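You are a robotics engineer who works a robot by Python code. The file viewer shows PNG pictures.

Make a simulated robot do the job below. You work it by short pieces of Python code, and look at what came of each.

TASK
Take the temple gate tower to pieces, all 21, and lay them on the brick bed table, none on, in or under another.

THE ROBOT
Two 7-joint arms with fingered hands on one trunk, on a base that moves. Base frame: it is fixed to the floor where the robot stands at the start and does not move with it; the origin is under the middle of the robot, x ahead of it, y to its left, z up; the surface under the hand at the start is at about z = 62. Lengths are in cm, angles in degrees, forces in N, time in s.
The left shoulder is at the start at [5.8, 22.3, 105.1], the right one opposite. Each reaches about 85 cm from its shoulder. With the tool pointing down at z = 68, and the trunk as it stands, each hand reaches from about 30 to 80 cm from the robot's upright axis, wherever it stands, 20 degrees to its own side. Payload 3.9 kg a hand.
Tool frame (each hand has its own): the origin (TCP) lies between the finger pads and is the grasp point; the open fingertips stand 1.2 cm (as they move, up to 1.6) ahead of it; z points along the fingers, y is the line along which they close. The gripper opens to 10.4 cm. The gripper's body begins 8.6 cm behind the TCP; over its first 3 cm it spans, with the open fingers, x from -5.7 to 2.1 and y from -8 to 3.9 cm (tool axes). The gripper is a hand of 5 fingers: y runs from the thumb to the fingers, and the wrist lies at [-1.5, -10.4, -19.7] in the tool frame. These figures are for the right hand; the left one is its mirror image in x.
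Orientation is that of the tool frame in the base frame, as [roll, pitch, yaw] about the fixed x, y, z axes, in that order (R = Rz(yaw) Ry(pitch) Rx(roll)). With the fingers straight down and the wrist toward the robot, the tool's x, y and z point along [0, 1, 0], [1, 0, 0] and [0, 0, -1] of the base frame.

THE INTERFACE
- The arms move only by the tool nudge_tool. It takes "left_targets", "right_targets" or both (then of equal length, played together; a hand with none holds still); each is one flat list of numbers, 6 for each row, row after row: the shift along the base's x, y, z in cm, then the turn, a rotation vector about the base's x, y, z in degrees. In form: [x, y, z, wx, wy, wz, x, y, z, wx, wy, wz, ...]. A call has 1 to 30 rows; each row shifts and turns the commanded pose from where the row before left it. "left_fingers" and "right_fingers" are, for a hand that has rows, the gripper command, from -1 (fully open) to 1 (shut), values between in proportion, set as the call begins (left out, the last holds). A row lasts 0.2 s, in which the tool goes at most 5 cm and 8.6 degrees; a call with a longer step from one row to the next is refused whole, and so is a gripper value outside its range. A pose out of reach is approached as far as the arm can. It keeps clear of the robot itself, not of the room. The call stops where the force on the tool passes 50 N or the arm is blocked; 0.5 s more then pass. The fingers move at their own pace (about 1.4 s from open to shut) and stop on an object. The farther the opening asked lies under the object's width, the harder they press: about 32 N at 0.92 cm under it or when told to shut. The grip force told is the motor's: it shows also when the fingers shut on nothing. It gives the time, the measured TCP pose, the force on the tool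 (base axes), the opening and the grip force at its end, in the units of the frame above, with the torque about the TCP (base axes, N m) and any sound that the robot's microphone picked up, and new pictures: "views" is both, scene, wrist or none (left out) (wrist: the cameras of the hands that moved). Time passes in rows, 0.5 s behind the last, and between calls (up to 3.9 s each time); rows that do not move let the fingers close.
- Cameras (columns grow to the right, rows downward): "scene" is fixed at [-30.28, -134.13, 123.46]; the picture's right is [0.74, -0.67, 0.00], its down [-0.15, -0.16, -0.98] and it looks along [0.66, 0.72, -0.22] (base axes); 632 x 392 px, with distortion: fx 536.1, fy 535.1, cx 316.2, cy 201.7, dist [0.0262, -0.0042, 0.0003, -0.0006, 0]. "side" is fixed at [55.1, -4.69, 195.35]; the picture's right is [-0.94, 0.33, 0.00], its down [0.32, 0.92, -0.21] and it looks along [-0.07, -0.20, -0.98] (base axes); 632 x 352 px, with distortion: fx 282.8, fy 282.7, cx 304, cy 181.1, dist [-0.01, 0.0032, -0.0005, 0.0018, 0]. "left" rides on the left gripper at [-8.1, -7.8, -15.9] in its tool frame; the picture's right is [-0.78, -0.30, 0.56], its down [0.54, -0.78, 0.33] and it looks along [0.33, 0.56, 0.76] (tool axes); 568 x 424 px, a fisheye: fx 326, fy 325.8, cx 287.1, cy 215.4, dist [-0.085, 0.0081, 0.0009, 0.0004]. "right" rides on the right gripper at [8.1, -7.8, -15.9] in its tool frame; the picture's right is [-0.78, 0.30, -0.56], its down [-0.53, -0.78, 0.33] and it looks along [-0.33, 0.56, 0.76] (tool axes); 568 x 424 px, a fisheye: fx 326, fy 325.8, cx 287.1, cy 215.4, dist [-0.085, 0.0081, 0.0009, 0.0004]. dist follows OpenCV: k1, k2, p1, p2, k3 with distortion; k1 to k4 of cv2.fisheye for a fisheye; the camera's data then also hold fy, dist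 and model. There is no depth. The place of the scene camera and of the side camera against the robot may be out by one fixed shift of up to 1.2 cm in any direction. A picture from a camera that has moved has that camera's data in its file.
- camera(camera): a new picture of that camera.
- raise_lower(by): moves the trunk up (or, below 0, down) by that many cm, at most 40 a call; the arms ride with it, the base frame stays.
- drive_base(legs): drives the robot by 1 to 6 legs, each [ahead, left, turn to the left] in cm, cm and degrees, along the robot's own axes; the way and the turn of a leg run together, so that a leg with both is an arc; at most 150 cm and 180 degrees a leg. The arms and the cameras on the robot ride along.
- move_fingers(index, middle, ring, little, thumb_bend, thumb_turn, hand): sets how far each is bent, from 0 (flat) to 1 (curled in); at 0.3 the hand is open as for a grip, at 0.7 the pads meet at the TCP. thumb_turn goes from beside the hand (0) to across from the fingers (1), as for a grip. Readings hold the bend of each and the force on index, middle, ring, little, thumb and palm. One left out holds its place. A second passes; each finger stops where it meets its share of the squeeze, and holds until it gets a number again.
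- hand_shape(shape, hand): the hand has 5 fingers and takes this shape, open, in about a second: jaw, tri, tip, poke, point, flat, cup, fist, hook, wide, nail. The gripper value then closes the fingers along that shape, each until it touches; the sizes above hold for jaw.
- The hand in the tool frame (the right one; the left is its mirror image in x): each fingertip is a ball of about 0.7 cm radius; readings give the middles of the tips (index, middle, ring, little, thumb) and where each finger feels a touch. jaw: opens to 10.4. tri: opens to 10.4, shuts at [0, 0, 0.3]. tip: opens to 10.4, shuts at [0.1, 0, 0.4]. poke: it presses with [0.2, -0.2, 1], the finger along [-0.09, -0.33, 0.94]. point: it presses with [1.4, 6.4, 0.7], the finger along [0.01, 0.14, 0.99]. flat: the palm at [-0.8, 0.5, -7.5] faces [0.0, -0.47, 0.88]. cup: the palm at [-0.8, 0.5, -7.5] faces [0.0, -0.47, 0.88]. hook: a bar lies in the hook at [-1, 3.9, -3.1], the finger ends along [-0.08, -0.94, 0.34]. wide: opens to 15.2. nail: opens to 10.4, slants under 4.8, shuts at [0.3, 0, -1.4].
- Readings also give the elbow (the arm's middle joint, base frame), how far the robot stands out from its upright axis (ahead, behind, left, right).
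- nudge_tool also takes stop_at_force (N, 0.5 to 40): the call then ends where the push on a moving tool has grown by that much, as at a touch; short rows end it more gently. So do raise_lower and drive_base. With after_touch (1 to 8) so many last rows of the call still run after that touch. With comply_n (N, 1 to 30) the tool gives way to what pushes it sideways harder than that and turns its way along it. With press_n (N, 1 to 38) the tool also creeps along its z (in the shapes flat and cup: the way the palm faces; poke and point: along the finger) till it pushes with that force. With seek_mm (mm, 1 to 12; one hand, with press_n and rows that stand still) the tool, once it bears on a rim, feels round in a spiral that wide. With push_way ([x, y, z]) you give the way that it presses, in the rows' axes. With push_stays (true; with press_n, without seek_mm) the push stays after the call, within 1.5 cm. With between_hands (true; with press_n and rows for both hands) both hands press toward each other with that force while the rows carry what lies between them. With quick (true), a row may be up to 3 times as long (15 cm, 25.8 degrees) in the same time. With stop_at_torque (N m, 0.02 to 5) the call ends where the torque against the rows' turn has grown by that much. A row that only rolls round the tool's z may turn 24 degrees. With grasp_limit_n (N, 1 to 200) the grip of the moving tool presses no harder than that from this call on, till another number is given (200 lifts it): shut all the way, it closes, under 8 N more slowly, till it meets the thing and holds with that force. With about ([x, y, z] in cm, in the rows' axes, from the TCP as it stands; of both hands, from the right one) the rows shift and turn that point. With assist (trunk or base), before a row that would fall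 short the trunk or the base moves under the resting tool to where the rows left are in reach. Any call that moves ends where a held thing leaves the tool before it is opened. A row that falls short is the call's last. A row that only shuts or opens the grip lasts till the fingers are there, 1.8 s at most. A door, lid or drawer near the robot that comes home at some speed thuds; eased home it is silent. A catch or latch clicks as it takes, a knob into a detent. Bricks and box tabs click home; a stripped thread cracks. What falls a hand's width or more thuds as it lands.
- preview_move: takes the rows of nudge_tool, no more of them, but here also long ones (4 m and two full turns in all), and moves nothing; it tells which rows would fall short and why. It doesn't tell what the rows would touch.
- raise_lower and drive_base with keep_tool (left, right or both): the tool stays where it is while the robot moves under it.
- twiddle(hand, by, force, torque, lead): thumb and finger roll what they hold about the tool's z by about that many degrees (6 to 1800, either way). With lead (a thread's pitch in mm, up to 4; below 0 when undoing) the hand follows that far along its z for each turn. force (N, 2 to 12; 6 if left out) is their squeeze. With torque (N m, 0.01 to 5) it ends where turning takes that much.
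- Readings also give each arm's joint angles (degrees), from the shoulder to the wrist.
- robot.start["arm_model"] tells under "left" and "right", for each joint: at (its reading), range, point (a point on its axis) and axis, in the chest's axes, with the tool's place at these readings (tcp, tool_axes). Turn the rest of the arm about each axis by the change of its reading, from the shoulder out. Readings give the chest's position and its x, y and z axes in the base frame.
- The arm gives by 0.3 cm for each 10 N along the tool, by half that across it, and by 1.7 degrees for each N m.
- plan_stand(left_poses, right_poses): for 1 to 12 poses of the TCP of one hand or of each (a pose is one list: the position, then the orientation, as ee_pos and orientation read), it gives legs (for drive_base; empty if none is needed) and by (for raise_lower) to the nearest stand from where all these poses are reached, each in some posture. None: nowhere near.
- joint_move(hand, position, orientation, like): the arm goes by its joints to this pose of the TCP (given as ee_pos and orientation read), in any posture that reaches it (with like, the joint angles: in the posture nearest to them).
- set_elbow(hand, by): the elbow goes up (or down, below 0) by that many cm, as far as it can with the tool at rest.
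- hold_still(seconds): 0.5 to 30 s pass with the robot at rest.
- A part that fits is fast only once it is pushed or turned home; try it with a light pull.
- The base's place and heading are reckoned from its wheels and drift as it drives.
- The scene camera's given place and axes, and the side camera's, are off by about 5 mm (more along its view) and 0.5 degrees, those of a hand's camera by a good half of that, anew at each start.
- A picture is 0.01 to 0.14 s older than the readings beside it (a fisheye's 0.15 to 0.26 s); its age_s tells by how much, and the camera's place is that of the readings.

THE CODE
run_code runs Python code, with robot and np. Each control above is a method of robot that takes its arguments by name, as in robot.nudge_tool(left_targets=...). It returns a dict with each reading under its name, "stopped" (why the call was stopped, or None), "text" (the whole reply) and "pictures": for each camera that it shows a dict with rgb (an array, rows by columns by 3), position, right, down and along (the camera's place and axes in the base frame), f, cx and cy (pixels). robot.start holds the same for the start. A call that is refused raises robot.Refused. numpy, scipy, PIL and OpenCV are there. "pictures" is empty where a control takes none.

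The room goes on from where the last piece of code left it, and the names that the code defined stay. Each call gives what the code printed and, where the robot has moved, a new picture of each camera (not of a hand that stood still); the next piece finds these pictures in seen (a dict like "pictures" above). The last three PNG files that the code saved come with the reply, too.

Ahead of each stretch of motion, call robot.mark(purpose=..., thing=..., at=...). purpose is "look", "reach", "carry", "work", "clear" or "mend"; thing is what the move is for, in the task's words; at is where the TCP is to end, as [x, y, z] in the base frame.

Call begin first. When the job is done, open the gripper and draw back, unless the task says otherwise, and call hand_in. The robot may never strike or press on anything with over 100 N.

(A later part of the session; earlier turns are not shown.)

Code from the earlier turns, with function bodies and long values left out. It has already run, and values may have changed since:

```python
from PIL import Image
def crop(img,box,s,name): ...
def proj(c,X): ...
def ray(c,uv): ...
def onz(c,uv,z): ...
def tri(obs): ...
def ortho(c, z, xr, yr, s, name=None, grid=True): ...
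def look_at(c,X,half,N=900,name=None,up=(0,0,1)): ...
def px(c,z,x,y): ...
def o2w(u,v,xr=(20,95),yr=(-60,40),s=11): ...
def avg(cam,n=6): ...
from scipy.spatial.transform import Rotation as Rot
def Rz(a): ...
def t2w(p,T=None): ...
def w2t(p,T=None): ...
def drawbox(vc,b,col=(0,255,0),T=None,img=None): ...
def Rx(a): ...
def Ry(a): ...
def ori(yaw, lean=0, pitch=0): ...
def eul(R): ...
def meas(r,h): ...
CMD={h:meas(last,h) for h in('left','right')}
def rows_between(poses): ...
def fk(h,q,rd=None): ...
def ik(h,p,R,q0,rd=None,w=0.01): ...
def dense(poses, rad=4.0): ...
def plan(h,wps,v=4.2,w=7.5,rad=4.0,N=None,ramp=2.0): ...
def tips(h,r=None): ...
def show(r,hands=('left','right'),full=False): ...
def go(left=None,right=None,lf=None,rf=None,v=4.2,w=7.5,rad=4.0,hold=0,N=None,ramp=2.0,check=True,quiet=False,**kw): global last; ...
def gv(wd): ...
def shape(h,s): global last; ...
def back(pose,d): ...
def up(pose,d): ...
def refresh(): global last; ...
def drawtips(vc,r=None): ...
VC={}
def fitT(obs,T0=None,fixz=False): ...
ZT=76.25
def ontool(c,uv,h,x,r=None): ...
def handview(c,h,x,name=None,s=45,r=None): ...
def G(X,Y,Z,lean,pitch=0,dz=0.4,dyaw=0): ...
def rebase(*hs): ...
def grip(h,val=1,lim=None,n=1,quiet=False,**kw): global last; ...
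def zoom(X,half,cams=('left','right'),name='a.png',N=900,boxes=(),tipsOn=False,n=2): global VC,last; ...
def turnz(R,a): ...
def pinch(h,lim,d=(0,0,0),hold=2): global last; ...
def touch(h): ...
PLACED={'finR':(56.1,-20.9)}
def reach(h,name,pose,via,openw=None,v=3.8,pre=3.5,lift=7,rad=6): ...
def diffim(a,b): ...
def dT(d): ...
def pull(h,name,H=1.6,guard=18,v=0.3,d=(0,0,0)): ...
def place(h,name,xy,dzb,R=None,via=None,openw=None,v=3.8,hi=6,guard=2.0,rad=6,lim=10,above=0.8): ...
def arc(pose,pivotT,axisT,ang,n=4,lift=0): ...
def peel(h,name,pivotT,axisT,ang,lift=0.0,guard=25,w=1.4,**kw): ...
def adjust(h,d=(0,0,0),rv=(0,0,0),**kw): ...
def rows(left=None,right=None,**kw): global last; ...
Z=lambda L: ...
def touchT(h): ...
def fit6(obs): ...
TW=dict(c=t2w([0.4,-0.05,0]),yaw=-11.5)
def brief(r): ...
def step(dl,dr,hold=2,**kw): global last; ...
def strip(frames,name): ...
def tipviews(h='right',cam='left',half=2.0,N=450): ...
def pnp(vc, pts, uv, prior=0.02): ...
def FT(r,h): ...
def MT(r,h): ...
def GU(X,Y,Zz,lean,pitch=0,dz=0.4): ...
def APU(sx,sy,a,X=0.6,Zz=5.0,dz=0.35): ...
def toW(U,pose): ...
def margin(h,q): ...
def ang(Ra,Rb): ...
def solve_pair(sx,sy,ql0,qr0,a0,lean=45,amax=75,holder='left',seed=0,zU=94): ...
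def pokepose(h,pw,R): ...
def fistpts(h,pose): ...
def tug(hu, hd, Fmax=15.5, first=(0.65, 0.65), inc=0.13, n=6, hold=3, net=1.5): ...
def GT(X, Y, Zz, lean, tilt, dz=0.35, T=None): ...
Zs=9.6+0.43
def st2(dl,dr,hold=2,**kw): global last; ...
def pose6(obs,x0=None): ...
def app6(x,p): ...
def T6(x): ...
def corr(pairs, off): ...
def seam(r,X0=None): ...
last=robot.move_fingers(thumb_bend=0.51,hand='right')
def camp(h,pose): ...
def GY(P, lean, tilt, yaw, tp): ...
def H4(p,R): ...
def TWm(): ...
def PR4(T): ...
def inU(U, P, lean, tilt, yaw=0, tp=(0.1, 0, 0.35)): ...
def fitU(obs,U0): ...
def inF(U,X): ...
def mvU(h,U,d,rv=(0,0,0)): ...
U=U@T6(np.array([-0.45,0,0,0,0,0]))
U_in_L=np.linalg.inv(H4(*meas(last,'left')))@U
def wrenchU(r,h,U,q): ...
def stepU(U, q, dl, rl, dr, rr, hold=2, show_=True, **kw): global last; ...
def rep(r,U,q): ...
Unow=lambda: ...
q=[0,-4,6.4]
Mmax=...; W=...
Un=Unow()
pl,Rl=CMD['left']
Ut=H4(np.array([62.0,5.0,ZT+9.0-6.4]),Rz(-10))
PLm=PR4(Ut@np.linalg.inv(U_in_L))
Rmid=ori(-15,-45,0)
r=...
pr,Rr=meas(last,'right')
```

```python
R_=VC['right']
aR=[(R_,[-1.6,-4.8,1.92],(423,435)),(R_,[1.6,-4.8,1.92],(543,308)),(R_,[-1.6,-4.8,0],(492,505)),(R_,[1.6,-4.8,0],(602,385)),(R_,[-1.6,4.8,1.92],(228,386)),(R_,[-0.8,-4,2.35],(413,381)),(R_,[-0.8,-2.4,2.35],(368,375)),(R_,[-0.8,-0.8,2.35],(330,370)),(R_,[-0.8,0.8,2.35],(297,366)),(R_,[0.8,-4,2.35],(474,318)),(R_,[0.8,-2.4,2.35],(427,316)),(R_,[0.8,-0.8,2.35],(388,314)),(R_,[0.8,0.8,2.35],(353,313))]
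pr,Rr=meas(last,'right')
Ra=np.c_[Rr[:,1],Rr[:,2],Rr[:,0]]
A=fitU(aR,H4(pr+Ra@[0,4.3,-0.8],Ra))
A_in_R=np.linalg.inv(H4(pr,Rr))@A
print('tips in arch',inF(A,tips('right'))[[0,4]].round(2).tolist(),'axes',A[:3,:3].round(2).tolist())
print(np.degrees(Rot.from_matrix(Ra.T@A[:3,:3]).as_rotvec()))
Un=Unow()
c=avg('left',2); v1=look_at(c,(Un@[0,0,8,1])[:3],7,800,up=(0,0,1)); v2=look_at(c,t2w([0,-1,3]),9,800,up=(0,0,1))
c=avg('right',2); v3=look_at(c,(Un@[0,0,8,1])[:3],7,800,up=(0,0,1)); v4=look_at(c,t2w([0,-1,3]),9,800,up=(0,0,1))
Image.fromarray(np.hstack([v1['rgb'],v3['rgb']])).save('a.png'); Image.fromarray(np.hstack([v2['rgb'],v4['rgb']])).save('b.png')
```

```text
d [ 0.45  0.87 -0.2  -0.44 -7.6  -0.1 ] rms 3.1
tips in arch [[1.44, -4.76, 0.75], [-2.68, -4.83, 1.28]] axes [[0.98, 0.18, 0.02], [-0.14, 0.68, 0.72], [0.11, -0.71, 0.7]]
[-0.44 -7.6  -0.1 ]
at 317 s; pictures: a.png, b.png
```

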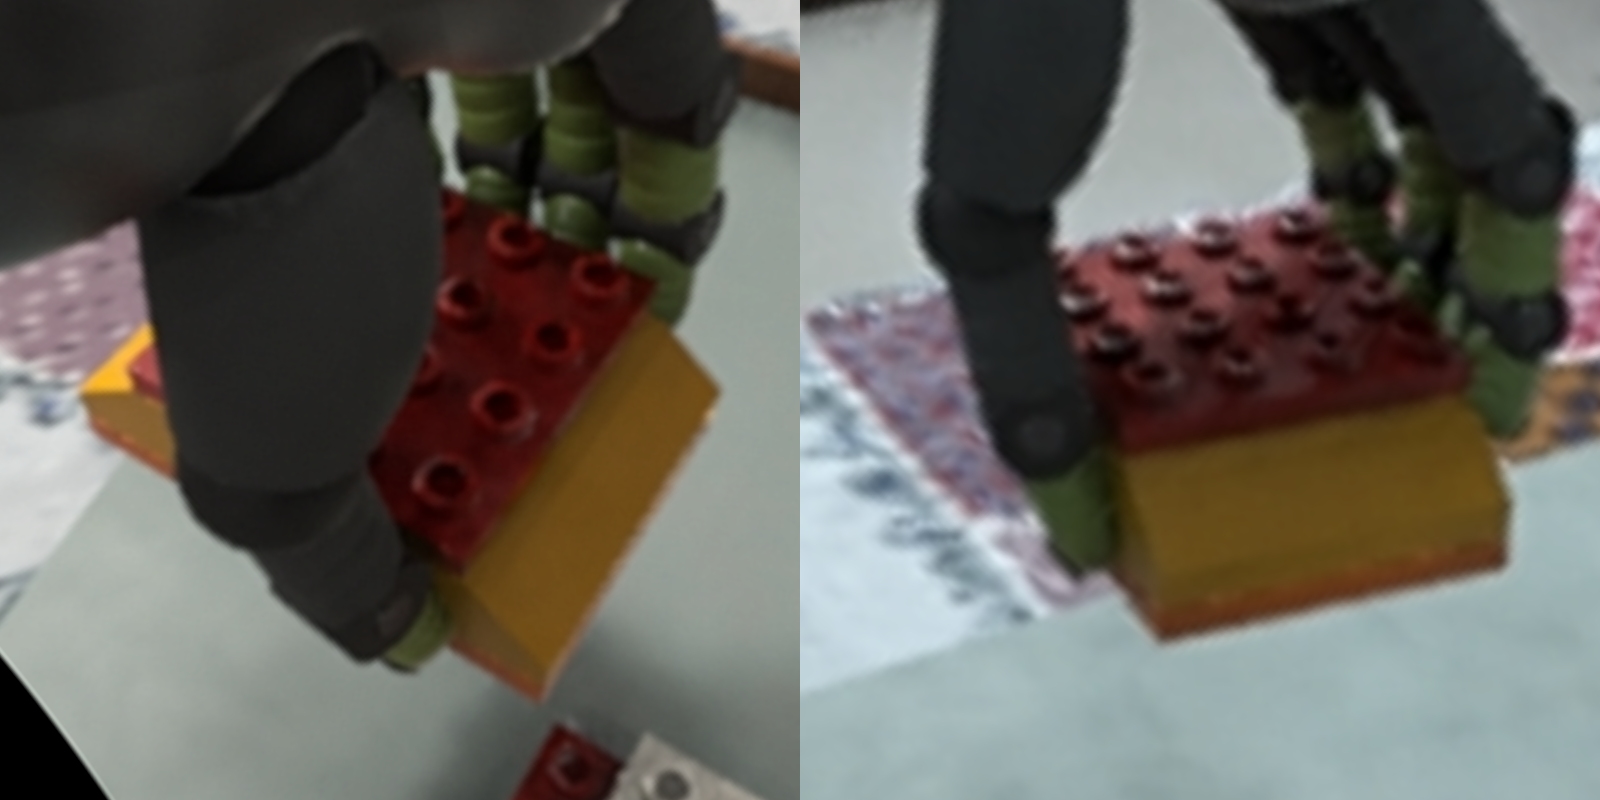

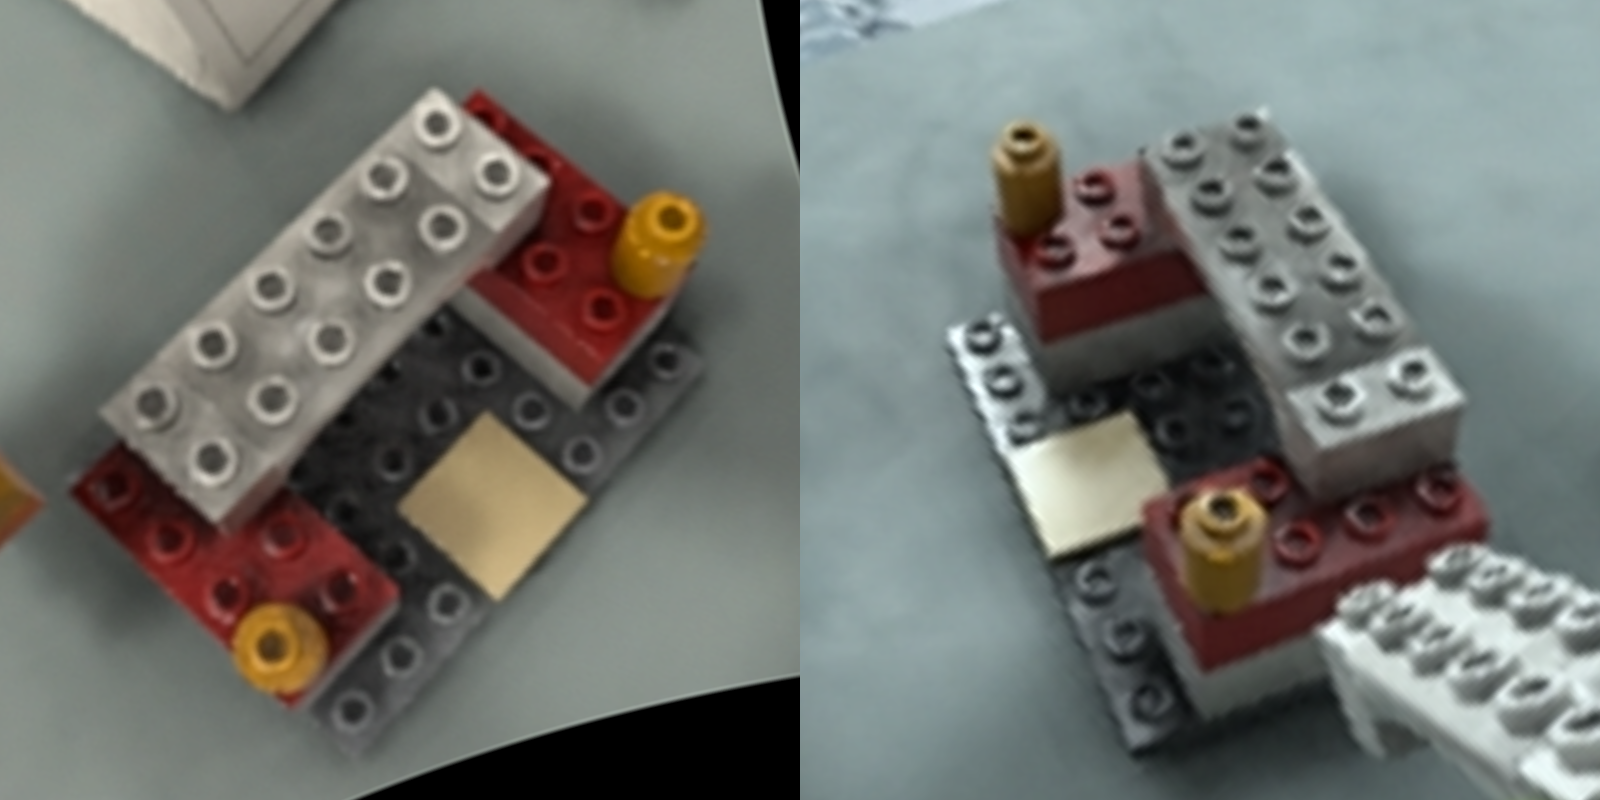

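```python
za=6.83
bL=[(v2,[0.8,-4,za],(497,174)),(v2,[2.4,-4,za],(437,123)),(v2,[0.8,4,za],(212,462)),(v2,[2.4,4,za],(153,405)),(v2,[0.8,0.8,za],(331,341)),(v2,[-2.4,-5.6,za],(671,218)),(v2,[-2.4,5.6,za],(271,646)),(v2,[-4.8,-1.6,1.28],(587,500)),(v2,[-4.8,1.6,1.28],(497,601)),(v2,[-1.6,1.6,1.28],(397,508)),(v2,[-1.6,-1.6,1.28],(485,411)),(v2,[-4,5.6,1.07],(352,711)),(v2,[-4,-5.6,1.07],(665,361))]
bR=[(v4,[0.8,-4,za],(540,395)),(v4,[2.4,-4,za],(613,370)),(v4,[0.8,4,za],(381,146)),(v4,[2.4,4,za],(447,125)),(v4,[-2.4,-5.6,za],(422,509)),(v4,[-2.4,5.6,za],(223,135)),(v4,[-4.8,-1.6,1.28],(253,559)),(v4,[-4.8,1.6,1.28],(207,452)),(v4,[-1.6,1.6,1.28],(329,412)),(v4,[-4,5.6,1.07],(181,333)),(v4,[-4,-5.6,1.07],(351,700))]
for b in(bL,bR,bL+bR): xb,e=pose6(b); print(xb.round(2),round(e,1))
uL=[(v1,[-2.4,-2.4,Zs],(446,480)),(v1,[-0.8,-2.4,Zs],(505,405)),(v1,[0.8,-2.4,Zs],(556,337)),(v1,[2.4,-2.4,Zs],(600,276)),(v1,[0.8,-0.8,Zs],(466,298)),(v1,[2.4,-0.8,Zs],(517,237)),(v1,[-3.2,-4.8,6.4],(541,701)),(v1,[-3.2,4.8,6.4],(95,432))]
uR=[(v3,[-3.2,-4.8,6.4],(364,643)),(v3,[3.2,-4.8,6.4],(705,563)),(v3,[-3.2,-3.2,8.96],(325,454)),(v3,[2.4,2.4,Zs],(497,224)),(v3,[0.8,2.4,Zs],(413,234)),(v3,[-0.8,2.4,Zs],(333,247)),(v3,[-2.4,-2.4,Zs],(355,370))]
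for b in(uR,uL+uR,uL):
    U1=fitU(b,Un); print('   L',inF(U1,tips('left')).round(2).tolist(),np.degrees(Rot.from_matrix(U1[:3,:3]).as_rotvec()).round(1))
```

```text
[ 0.2  -0.91  0.13  0.21 -0.02  2.16] 1.1
[ 0.52 -1.05  0.13 -0.28 -0.53  2.  ] 1.7
[ 0.36 -0.97  0.04 -0.06 -0.21  2.22] 4.9
  d [ 0.48  0.3  -0.47 -3.18  2.5   0.16] rms 2.0
   L [[2.89, -3.77, 8.94], [3.07, -1.97, 8.69], [3.01, -0.47, 8.7], [3.11, 1.23, 9.52], [-4.0, -3.04, 7.67]] [-2.6  2.5 -9.9]
  d [ 0.15 -0.1  -0.17 -2.43  2.58 -0.14] rms 5.2
   L [[3.24, -3.22, 8.73], [3.4, -1.42, 8.45], [3.33, 0.07, 8.44], [3.42, 1.79, 9.23], [-3.66, -2.53, 7.43]] [ -1.8   2.6 -10.2]
  d [ 0.18  0.07 -0.08 -1.17  1.53 -0.23] rms 1.3
   L [[3.37, -3.19, 8.64], [3.53, -1.4, 8.32], [3.46, 0.1, 8.28], [3.56, 1.83, 9.03], [-3.55, -2.54, 7.45]] [ -0.7   1.4 -10.3]
at 317 s; pictures: none, as the robot has not moved
```

```python
TW['c']=TW['c']+dT([0.3,-0.97,0]); TW['yaw']+=2.1
Ufit=fitU(uL+uR,Un)@T6(np.array([0,0.1,0.05,0.6,-0.5,0])); U_in_L=np.linalg.inv(H4(*meas(last,'left')))@Ufit
Upark=H4(np.array([68.5,5.0,ZT-6.4]),Rz(-10))
PLp=PR4(Upark@np.linalg.inv(U_in_L))
yawA=-20; Rp=Rz(yawA)@Rot.from_rotvec([0,4,0],degrees=True).as_matrix()@ori(0,-33,0)
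far=np.array([45.0,-50.5,ZT]); e=Rz(yawA)@np.array([0,-1,0.])
arcp=lambda a:(far+8.95*(np.cos(np.radians(a))*e+np.array([0,0,np.sin(np.radians(a))]))-0.3*Rp[:,2]+np.array([0,-0.25,-0.3]),Rp)
robot.mark(purpose='carry',thing='rear arch and roof',at=[float(x) for x in arcp(7)[0]])
r=go(left=[up(PLp,3.5),up(PLp,0.7)],right=[up(arcp(64),4.5),up(arcp(64),0.8)],rad=3,v=4.0,ramp=2.5,hold=1)
show(last,full=True)
pr,Rr=meas(last,'right')
zoom(pr+4*Rr[:,2],8,cams=('right','scene'),name='a.png',N=700,n=2)
zoom(Upark[:3,3]+[0,0,8],8,cams=('left','side'),name='b.png',N=700,n=2)
```

```text
d [ 0.15 -0.1  -0.17 -2.43  2.58 -0.14] rms 5.2
L p [68.38  2.32 79.03] T [11.5   9.52  2.78] err [ 0.03 -0.09  0.07] [ 0.2 -0.1  0. ] F [0.2, -0.8, -0.8] M [0.0, 0.01, -0.02] w 5.24 g 18.3 ff [8.0, 3.9, 3.4, 0.5, 16.5, 0.1]
R p [ 43.77 -54.28  85.05] T [ -3.01 -50.47   8.8 ] err [0.15 0.32 0.  ] [ 0.2 -0.5  1.8] F [0.0, 0.7, -0.2] M [0.01, 0.01, 0.02] w 2.38 g 17.8 ff [17.8, 0.0, 0.1, 0.1, 17.8, 0.0]
L p [68.38  2.32 79.03] T [11.5   9.52  2.78] err [ 0.03 -0.09  0.07] [ 0.2 -0.1  0. ] F [0.2, -0.8, -0.8] M [0.0, 0.01, -0.02] w 5.24 g 18.3 ff [8.0, 3.9, 3.4, 0.5, 16.5, 0.1]
   tipsT [[14.51, 8.87, 3.05], [14.67, 10.66, 2.76], [14.61, 12.16, 2.74], [14.7, 13.88, 3.52], [7.6, 9.55, 1.81]] q [68.3, 16.8, -53.3, 76.2, 35.6, -59.2, 40.1]
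R p [ 43.77 -54.28  85.05] T [ -3.01 -50.47   8.8 ] err [0.15 0.32 0.  ] [ 0.2 -0.5  1.8] F [0.0, 0.7, -0.2] M [0.01, 0.01, 0.02] w 2.38 g 17.8 ff [17.8, 0.0, 0.1, 0.1, 17.8, 0.0]
   tipsT [[-1.36, -50.35, 8.42], [-3.53, -54.44, 13.32], [-4.1, -56.03, 12.84], [-4.39, -57.32, 12.78], [-5.39, -50.07, 8.66]] q [110.2, 101.3, -103.9, 89.9, -63.1, 49.1, -172.3]
at 320 s; pictures: scene, right, left, side, a.png, b.png
```

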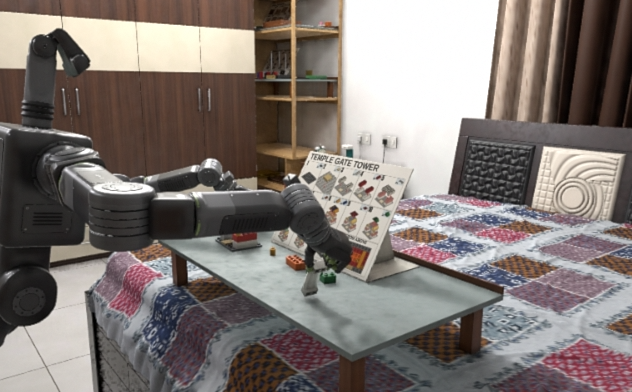

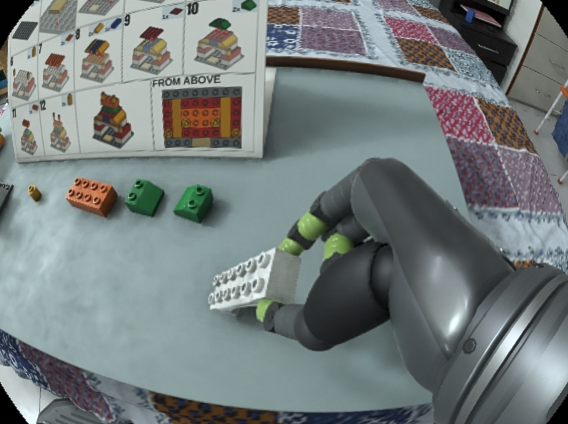

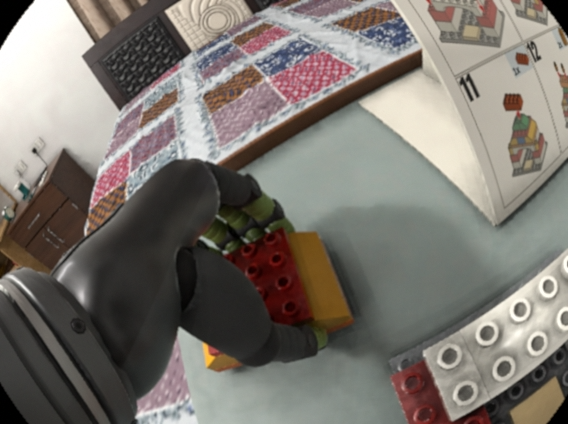

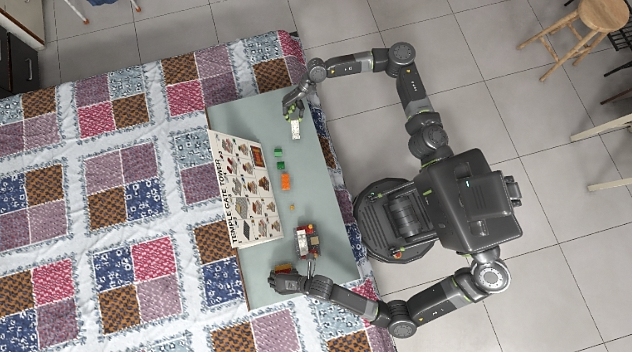

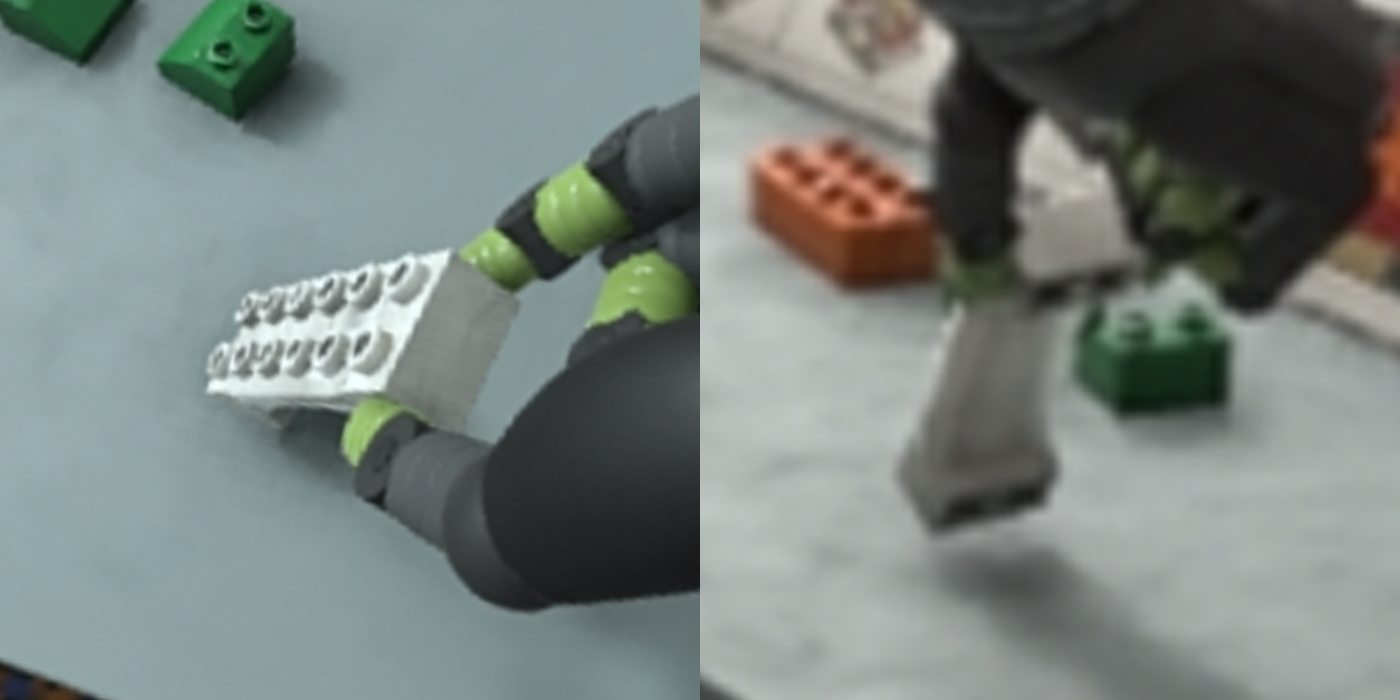

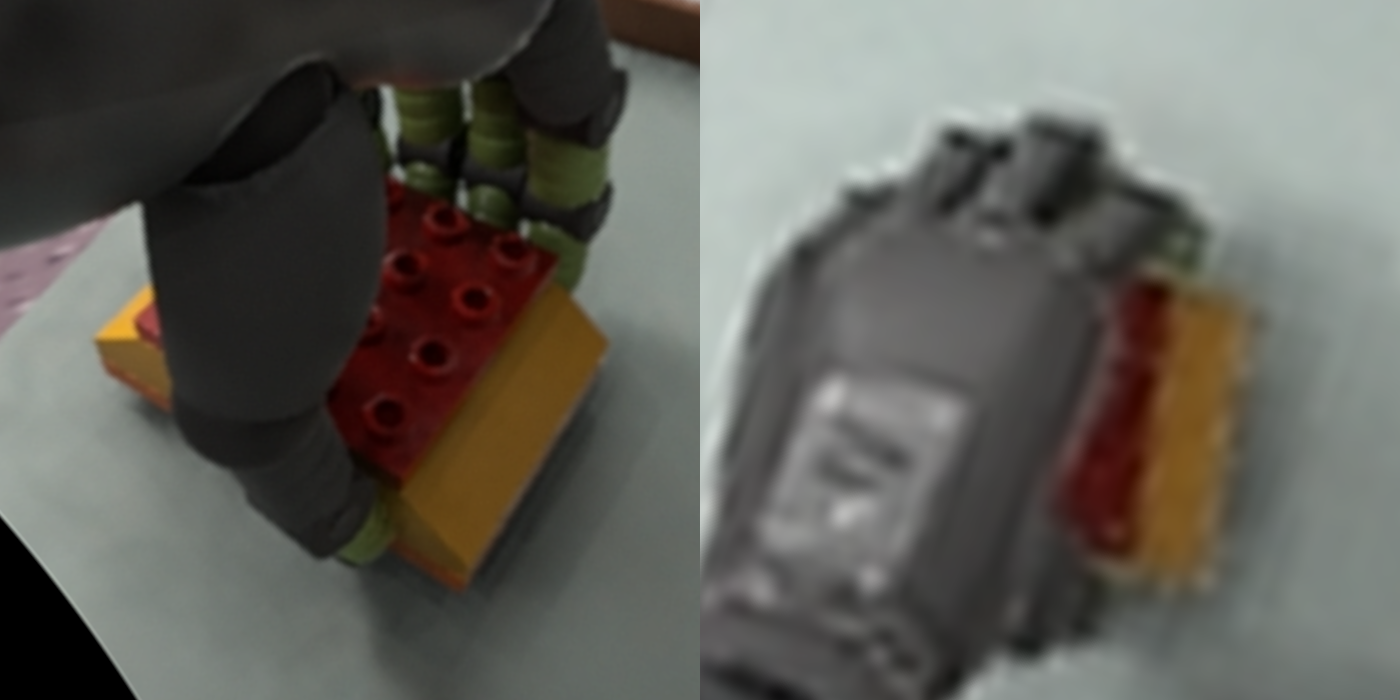

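```python
def arcp2(a):
    s_=(64-a)/57; yw=-20-10*s_; Rq=Rz(yw)@Rot.from_rotvec([0,3,0],degrees=True).as_matrix()@ori(0,-33,0)
    e=Rz(yw)@np.array([0,-1,0.]); f=far+np.array([2.0*s_,0.5*s_,0])
    return (f+8.95*(np.cos(np.radians(a))*e+np.array([0,0,np.sin(np.radians(a))]))-0.3*Rq[:,2]+np.array([0,-0.25,0.0]),Rq)
Rw=[arcp2(a) for a in(62,52,42,32,22,14,8.5)]
r=go(left=[up(PLp,-0.1)],right=Rw,rad=0.5,v=1.6,ramp=2,hold=1,rf=1.0,lf=1.0,grasp_limit_n=8)
show(last,full=True)
pr,Rr=meas(last,'right')
zoom(pr+[2,4,0],8,cams=('right','scene'),name='a.png',N=700,n=2)
```

```text
L p [68.23  2.3  78.33] T [11.36  9.48  2.08] err [-0.12 -0.11  0.17] [ 0.2 -0.1  0. ] F [0.1, 0.0, 0.4] M [0.0, -0.01, -0.02] w 5.61 g 8.2 ff [3.9, 1.6, 1.6, 0.3, 8.2, 0.1]
R p [ 42.35 -57.77  78.04] T [ -3.81 -54.15   1.79] err [-0.14  0.33  0.22] [ 0.1 -0.9  1.6] F [-0.3, 0.6, 0.2] M [0.02, -0.02, 0.0] w 2.47 g 7.8 ff [7.1, 0.0, 0.0, 0.1, 7.2, 0.0]
L p [68.23  2.3  78.33] T [11.36  9.48  2.08] err [-0.12 -0.11  0.17] [ 0.2 -0.1  0. ] F [0.1, 0.0, 0.4] M [0.0, -0.01, -0.02] w 5.61 g 8.2 ff [3.9, 1.6, 1.6, 0.3, 8.2, 0.1]
   tipsT [[14.55, 8.88, 2.31], [14.7, 10.51, 2.11], [14.7, 12.13, 2.03], [14.85, 13.81, 2.84], [7.45, 9.55, 1.12]] q [67.2, 16.5, -53.2, 75.5, 35.0, -58.3, 39.7]
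R p [ 42.35 -57.77  78.04] T [ -3.81 -54.15   1.79] err [-0.14  0.33  0.22] [ 0.1 -0.9  1.6] F [-0.3, 0.6, 0.2] M [0.02, -0.02, 0.0] w 2.47 g 7.8 ff [7.1, 0.0, 0.0, 0.1, 7.2, 0.0]
   tipsT [[-2.33, -54.43, 1.4], [-5.11, -57.95, 6.3], [-5.94, -59.42, 5.81], [-6.45, -60.65, 5.74], [-6.04, -53.27, 1.65]] q [125.8, 105.5, -127.3, 88.0, -67.5, 37.6, -171.3]
at 322 s; pictures: scene, right, left, side, a.png
```

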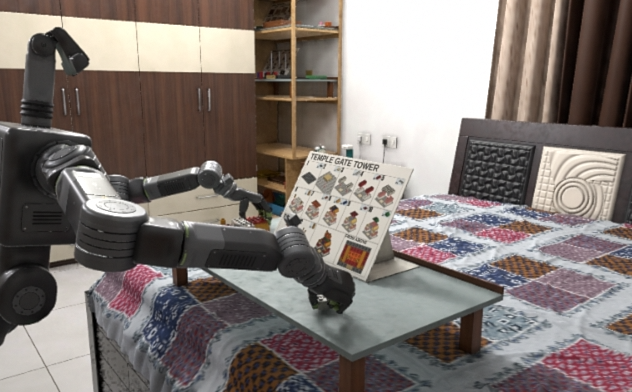

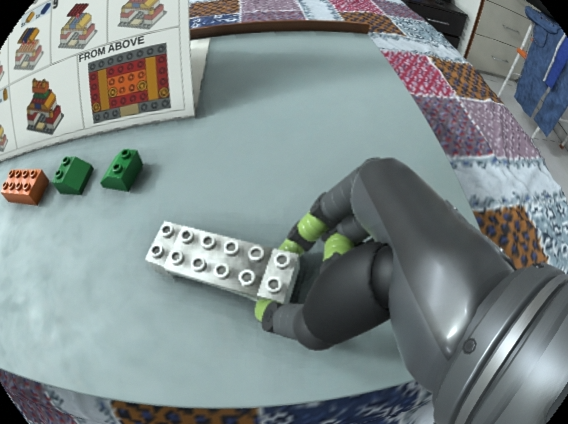

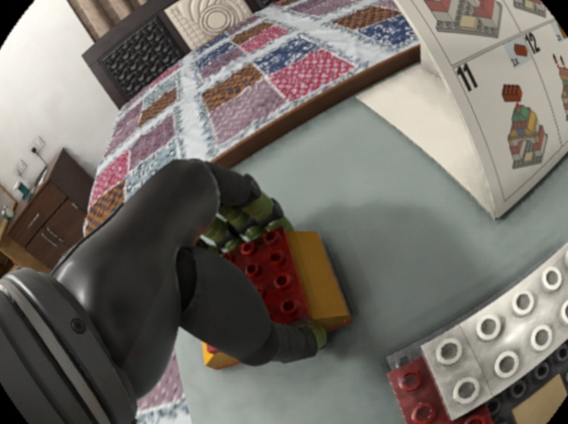

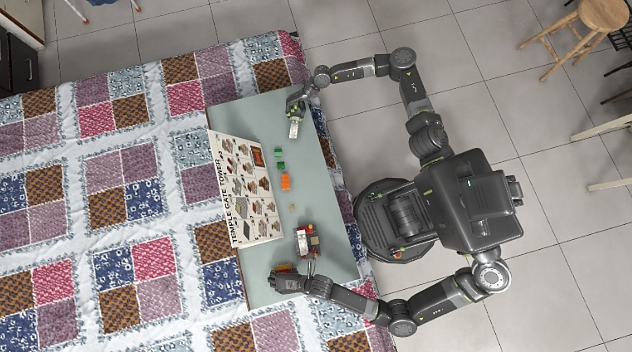

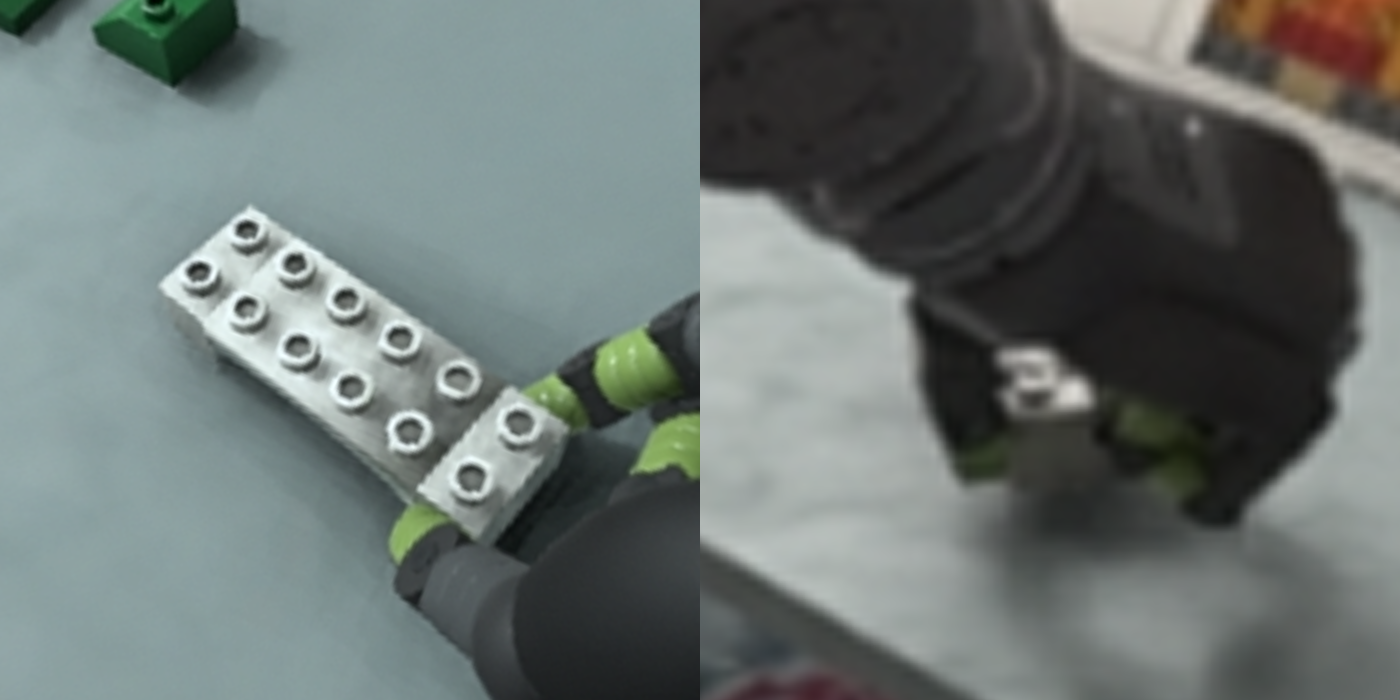

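```python
r=go(right=[up(CMD['right'],-0.5)],N=2,hold=1,quiet=True); print(r['right_wrist_force'],w2t(tips('right'))[[0,4]])
robot.mark(purpose='clear',thing='rear arch and roof',at=[float(x) for x in CMD['right'][0]+[0,0,5]])
r=step((0,0,0.1),(0,0,0.05),hold=2,left_fingers=gv(7.8),right_fingers=gv(5.0))
PLACED['rear arch']=(44.5,-54.2)
PR=GT(0,-4.3,3.3,-52,0); PL=GT(1.6,-1.0,5.95,15,0)
off=np.array([0,-0.3,-0.3])
PR=(PR[0]+off,PR[1])
pl,Rl=CMD['left']; pr,Rr=CMD['right']
Lw=[(pl+[0,0,5.5],Rl),up(PL,7),up(PL,3.2)]
Rw=[(pr+[0,0,6],Rr),(np.array([50.0,-30,ZT+11]),ori(-18,-45,0)),(PR[0]-4.0*PR[1][:,2],PR[1])]
robot.mark(purpose='reach',thing='front arch and right pillar',at=[float(x) for x in PL[0]])
r=go(left=Lw,right=Rw,rad=4,v=4.0,ramp=2.5,hold=1)
show(last,full=True)
zoom(t2w([0.5,-1.5,4.5]),8,name='a.png',N=900,n=2,tipsOn=True,boxes=['rR','rL'])
```

```text
[0.1, -0.4, 1.1] [[ -2.19 -54.31   1.08]
 [ -5.92 -53.24   1.24]]
t 324.4  FL [0.11, -0.15, -0.23] FR [-0.33, 0.37, 1.76] MR [-0.01, -0.02, 0.01] ffR 1.5 0.0 Ri [ -0.57 -54.85   0.94] Rt [ -6.97 -52.77   1.28] zR 1.43 Lt [6.65 9.35 1.04] Li [15.93  8.8   2.63] 
L p [56.84 -6.33 85.91] T [ 1.62 -0.98  9.66] err [ 0.01 -0.08  0.17] [ 0.  -0.3 -0. ] F [-1.3, 0.0, -0.3] M [-0.02, 0.0, 0.02] w 7.78 g 0.1 ff [0.0, 0.1, 0.0, 0.1, 0.1, 0.0]
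R p [ 54.06 -12.58  82.13] T [-0.04 -7.62  5.88] err [-0.02  0.41  0.2 ] [ 0.2 -1.3  1.7] F [0.4, 0.0, 0.4] M [0.01, -0.01, 0.03] w 5.19 g 0.1 ff [0.0, 0.1, 0.1, 0.0, 0.1, 0.0]
L p [56.84 -6.33 85.91] T [ 1.62 -0.98  9.66] err [ 0.01 -0.08  0.17] [ 0.  -0.3 -0. ] F [-1.3, 0.0, -0.3] M [-0.02, 0.0, 0.02] w 7.78 g 0.1 ff [0.0, 0.1, 0.0, 0.1, 0.1, 0.0]
   tipsT [[6.21, -1.65, 9.48], [6.27, -0.07, 9.03], [6.38, 1.56, 9.06], [6.31, 3.57, 9.93], [-3.0, -1.05, 9.35]] q [72.0, 9.6, -54.2, 93.1, 37.0, -85.7, 56.8]
R p [ 54.06 -12.58  82.13] T [-0.04 -7.62  5.88] err [-0.02  0.41  0.2 ] [ 0.2 -1.3  1.7] F [0.4, 0.0, 0.4] M [0.01, -0.01, 0.03] w 5.19 g 0.1 ff [0.0, 0.1, 0.1, 0.0, 0.1, 0.0]
   tipsT [[3.16, -7.18, 5.67], [-0.29, -11.96, 8.12], [-0.57, -13.46, 7.28], [-0.64, -14.75, 6.78], [-3.34, -7.46, 5.61]] q [87.5, 61.5, -98.6, 114.7, -151.9, 21.1, -61.3]
at 328 s; pictures: scene, right, left, side, a.png
```

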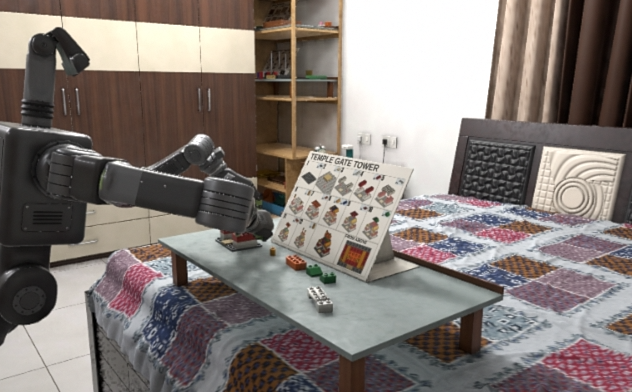

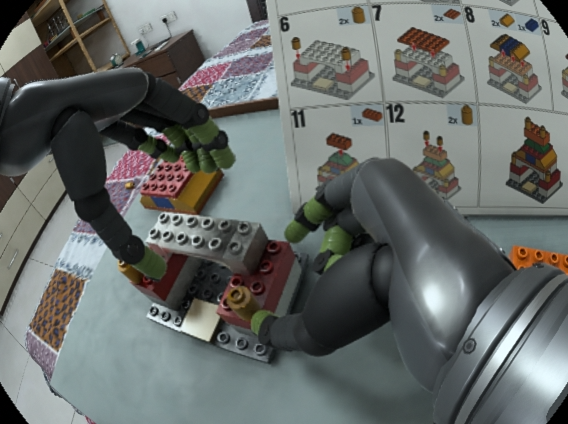

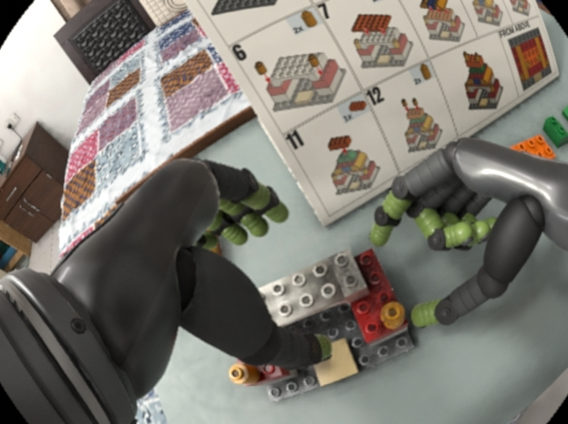

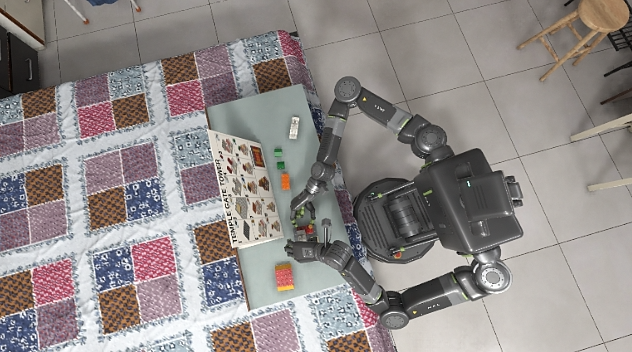

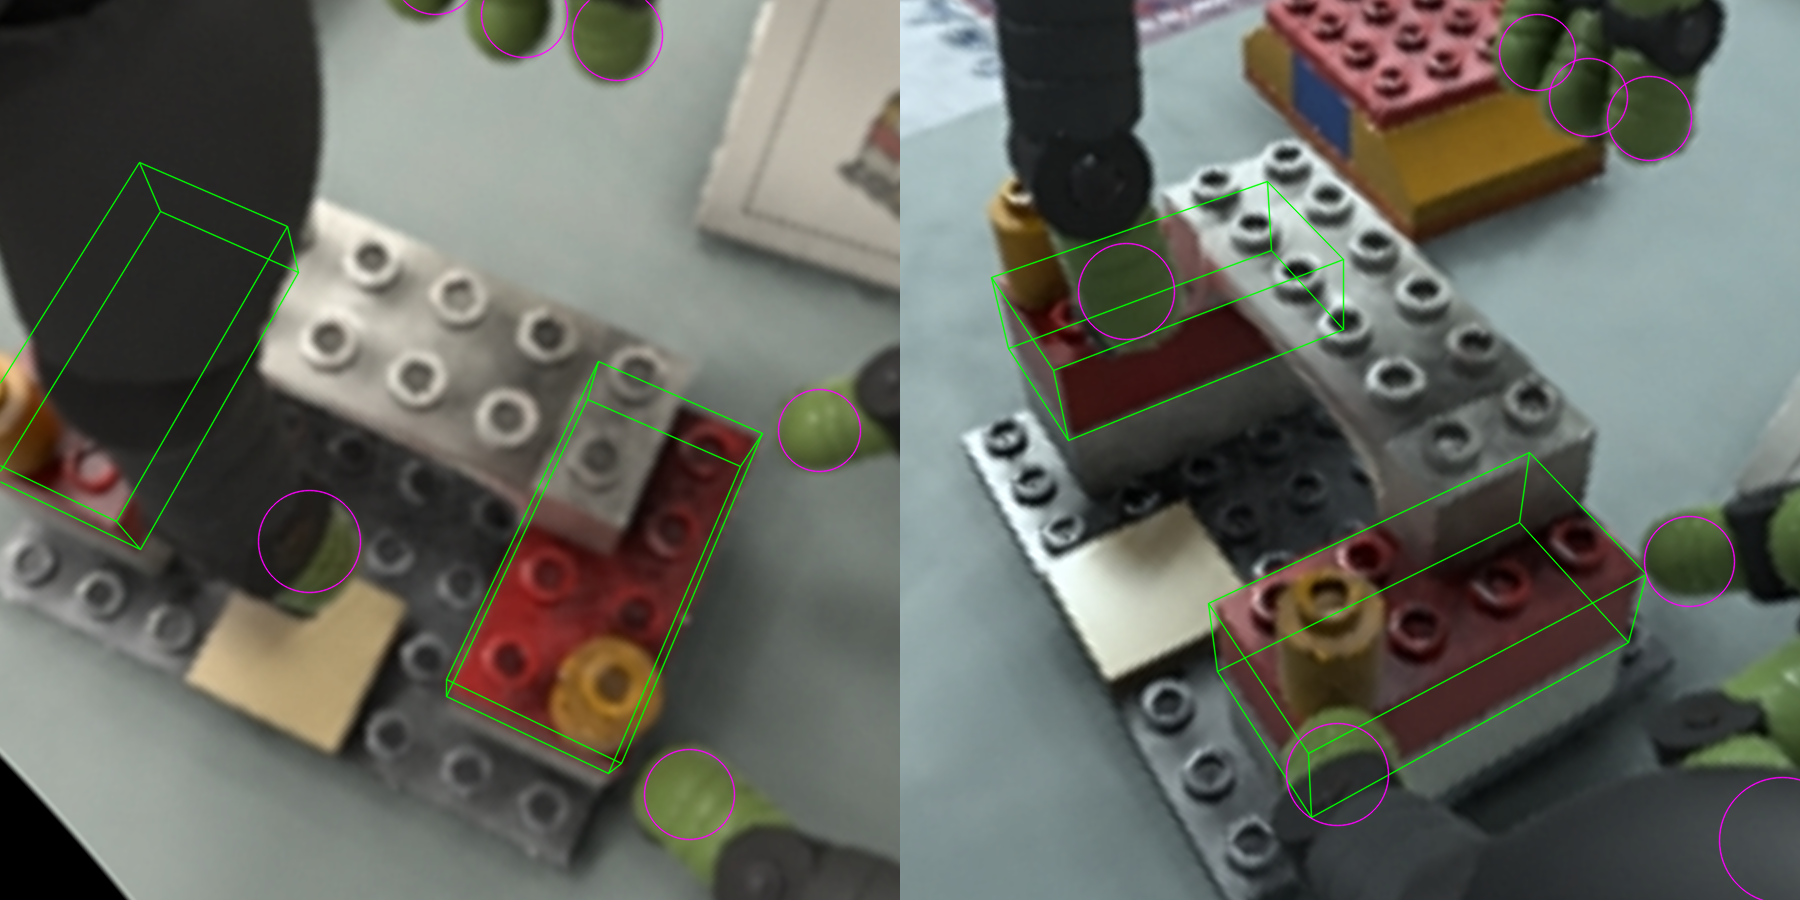

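```python
shape('left','tri')
PL=GT(1.6,3.3,5.95,12,0); PL=(PL[0]+[0,0,-0.1],PL[1])
pr,Rr=CMD['right']
r=go(left=[up(PL,2.6),PL],right=[(pr-0.3*Rr[:,2],Rr),(pr+0.2*Rr[:,2],Rr),PR],lf=gv(4.8),rf=gv(8.2),rad=1.5,v=1.6,ramp=3,hold=1)
show(last,full=True)
zoom(t2w([0.5,0,4.5]),8,name='a.png',N=900,n=2,tipsOn=True)
```

```text
left tri [[-0.89, 5.72, 0.27], [0.87, 5.97, 0.39], [2.48, -0.68, -5.15], [3.67, -0.95, -5.62], [0.03, -5.9, 0.18]] [0.31, 0.3, 0.93, 0.92, 0.33, 1.0] 9.82
L p [57.4  -1.98 82.67] T [1.43 3.4  6.42] err [-0.17  0.05  0.23] [ 0.2 -0.2  0.1] F [0.7, 0.5, 0.3] M [-0.03, -0.02, 0.0] w 4.8 g 0.0 ff [0.2, 0.0, 0.1, 0.0, 0.0, 0.0]
R p [54.55 -9.48 79.76] T [-0.09 -4.48  3.51] err [-0.07  0.41  0.29] [ 0.2 -1.4  1.7] F [0.1, -0.3, 0.8] M [0.0, -0.01, 0.01] w 8.35 g 0.0 ff [0.1, 0.1, 0.1, 0.0, 0.1, 0.0]
L p [57.4  -1.98 82.67] T [1.43 3.4  6.42] err [-0.17  0.05  0.23] [ 0.2 -0.2  0.1] F [0.7, 0.5, 0.3] M [-0.03, -0.02, 0.0] w 4.8 g 0.0 ff [0.2, 0.0, 0.1, 0.0, 0.0, 0.0]
   tipsT [[4.43, 2.46, 6.17], [4.52, 4.15, 5.97], [0.7, 7.07, 11.38], [0.62, 8.23, 11.77], [-1.74, 3.28, 6.15]] q [68.6, 15.2, -54.6, 95.2, 36.4, -83.8, 53.5]
R p [54.55 -9.48 79.76] T [-0.09 -4.48  3.51] err [-0.07  0.41  0.29] [ 0.2 -1.4  1.7] F [0.1, -0.3, 0.8] M [0.0, -0.01, 0.01] w 8.35 g 0.0 ff [0.1, 0.1, 0.1, 0.0, 0.1, 0.0]
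   tipsT [[4.64, -3.98, 3.3], [-0.35, -8.83, 5.75], [-0.63, -10.32, 4.91], [-0.7, -11.61, 4.41], [-4.93, -4.36, 3.17]] q [73.6, 55.8, -85.4, 112.4, -153.6, 26.2, -65.9]
at 331 s; pictures: scene, right, left, side, a.png
```

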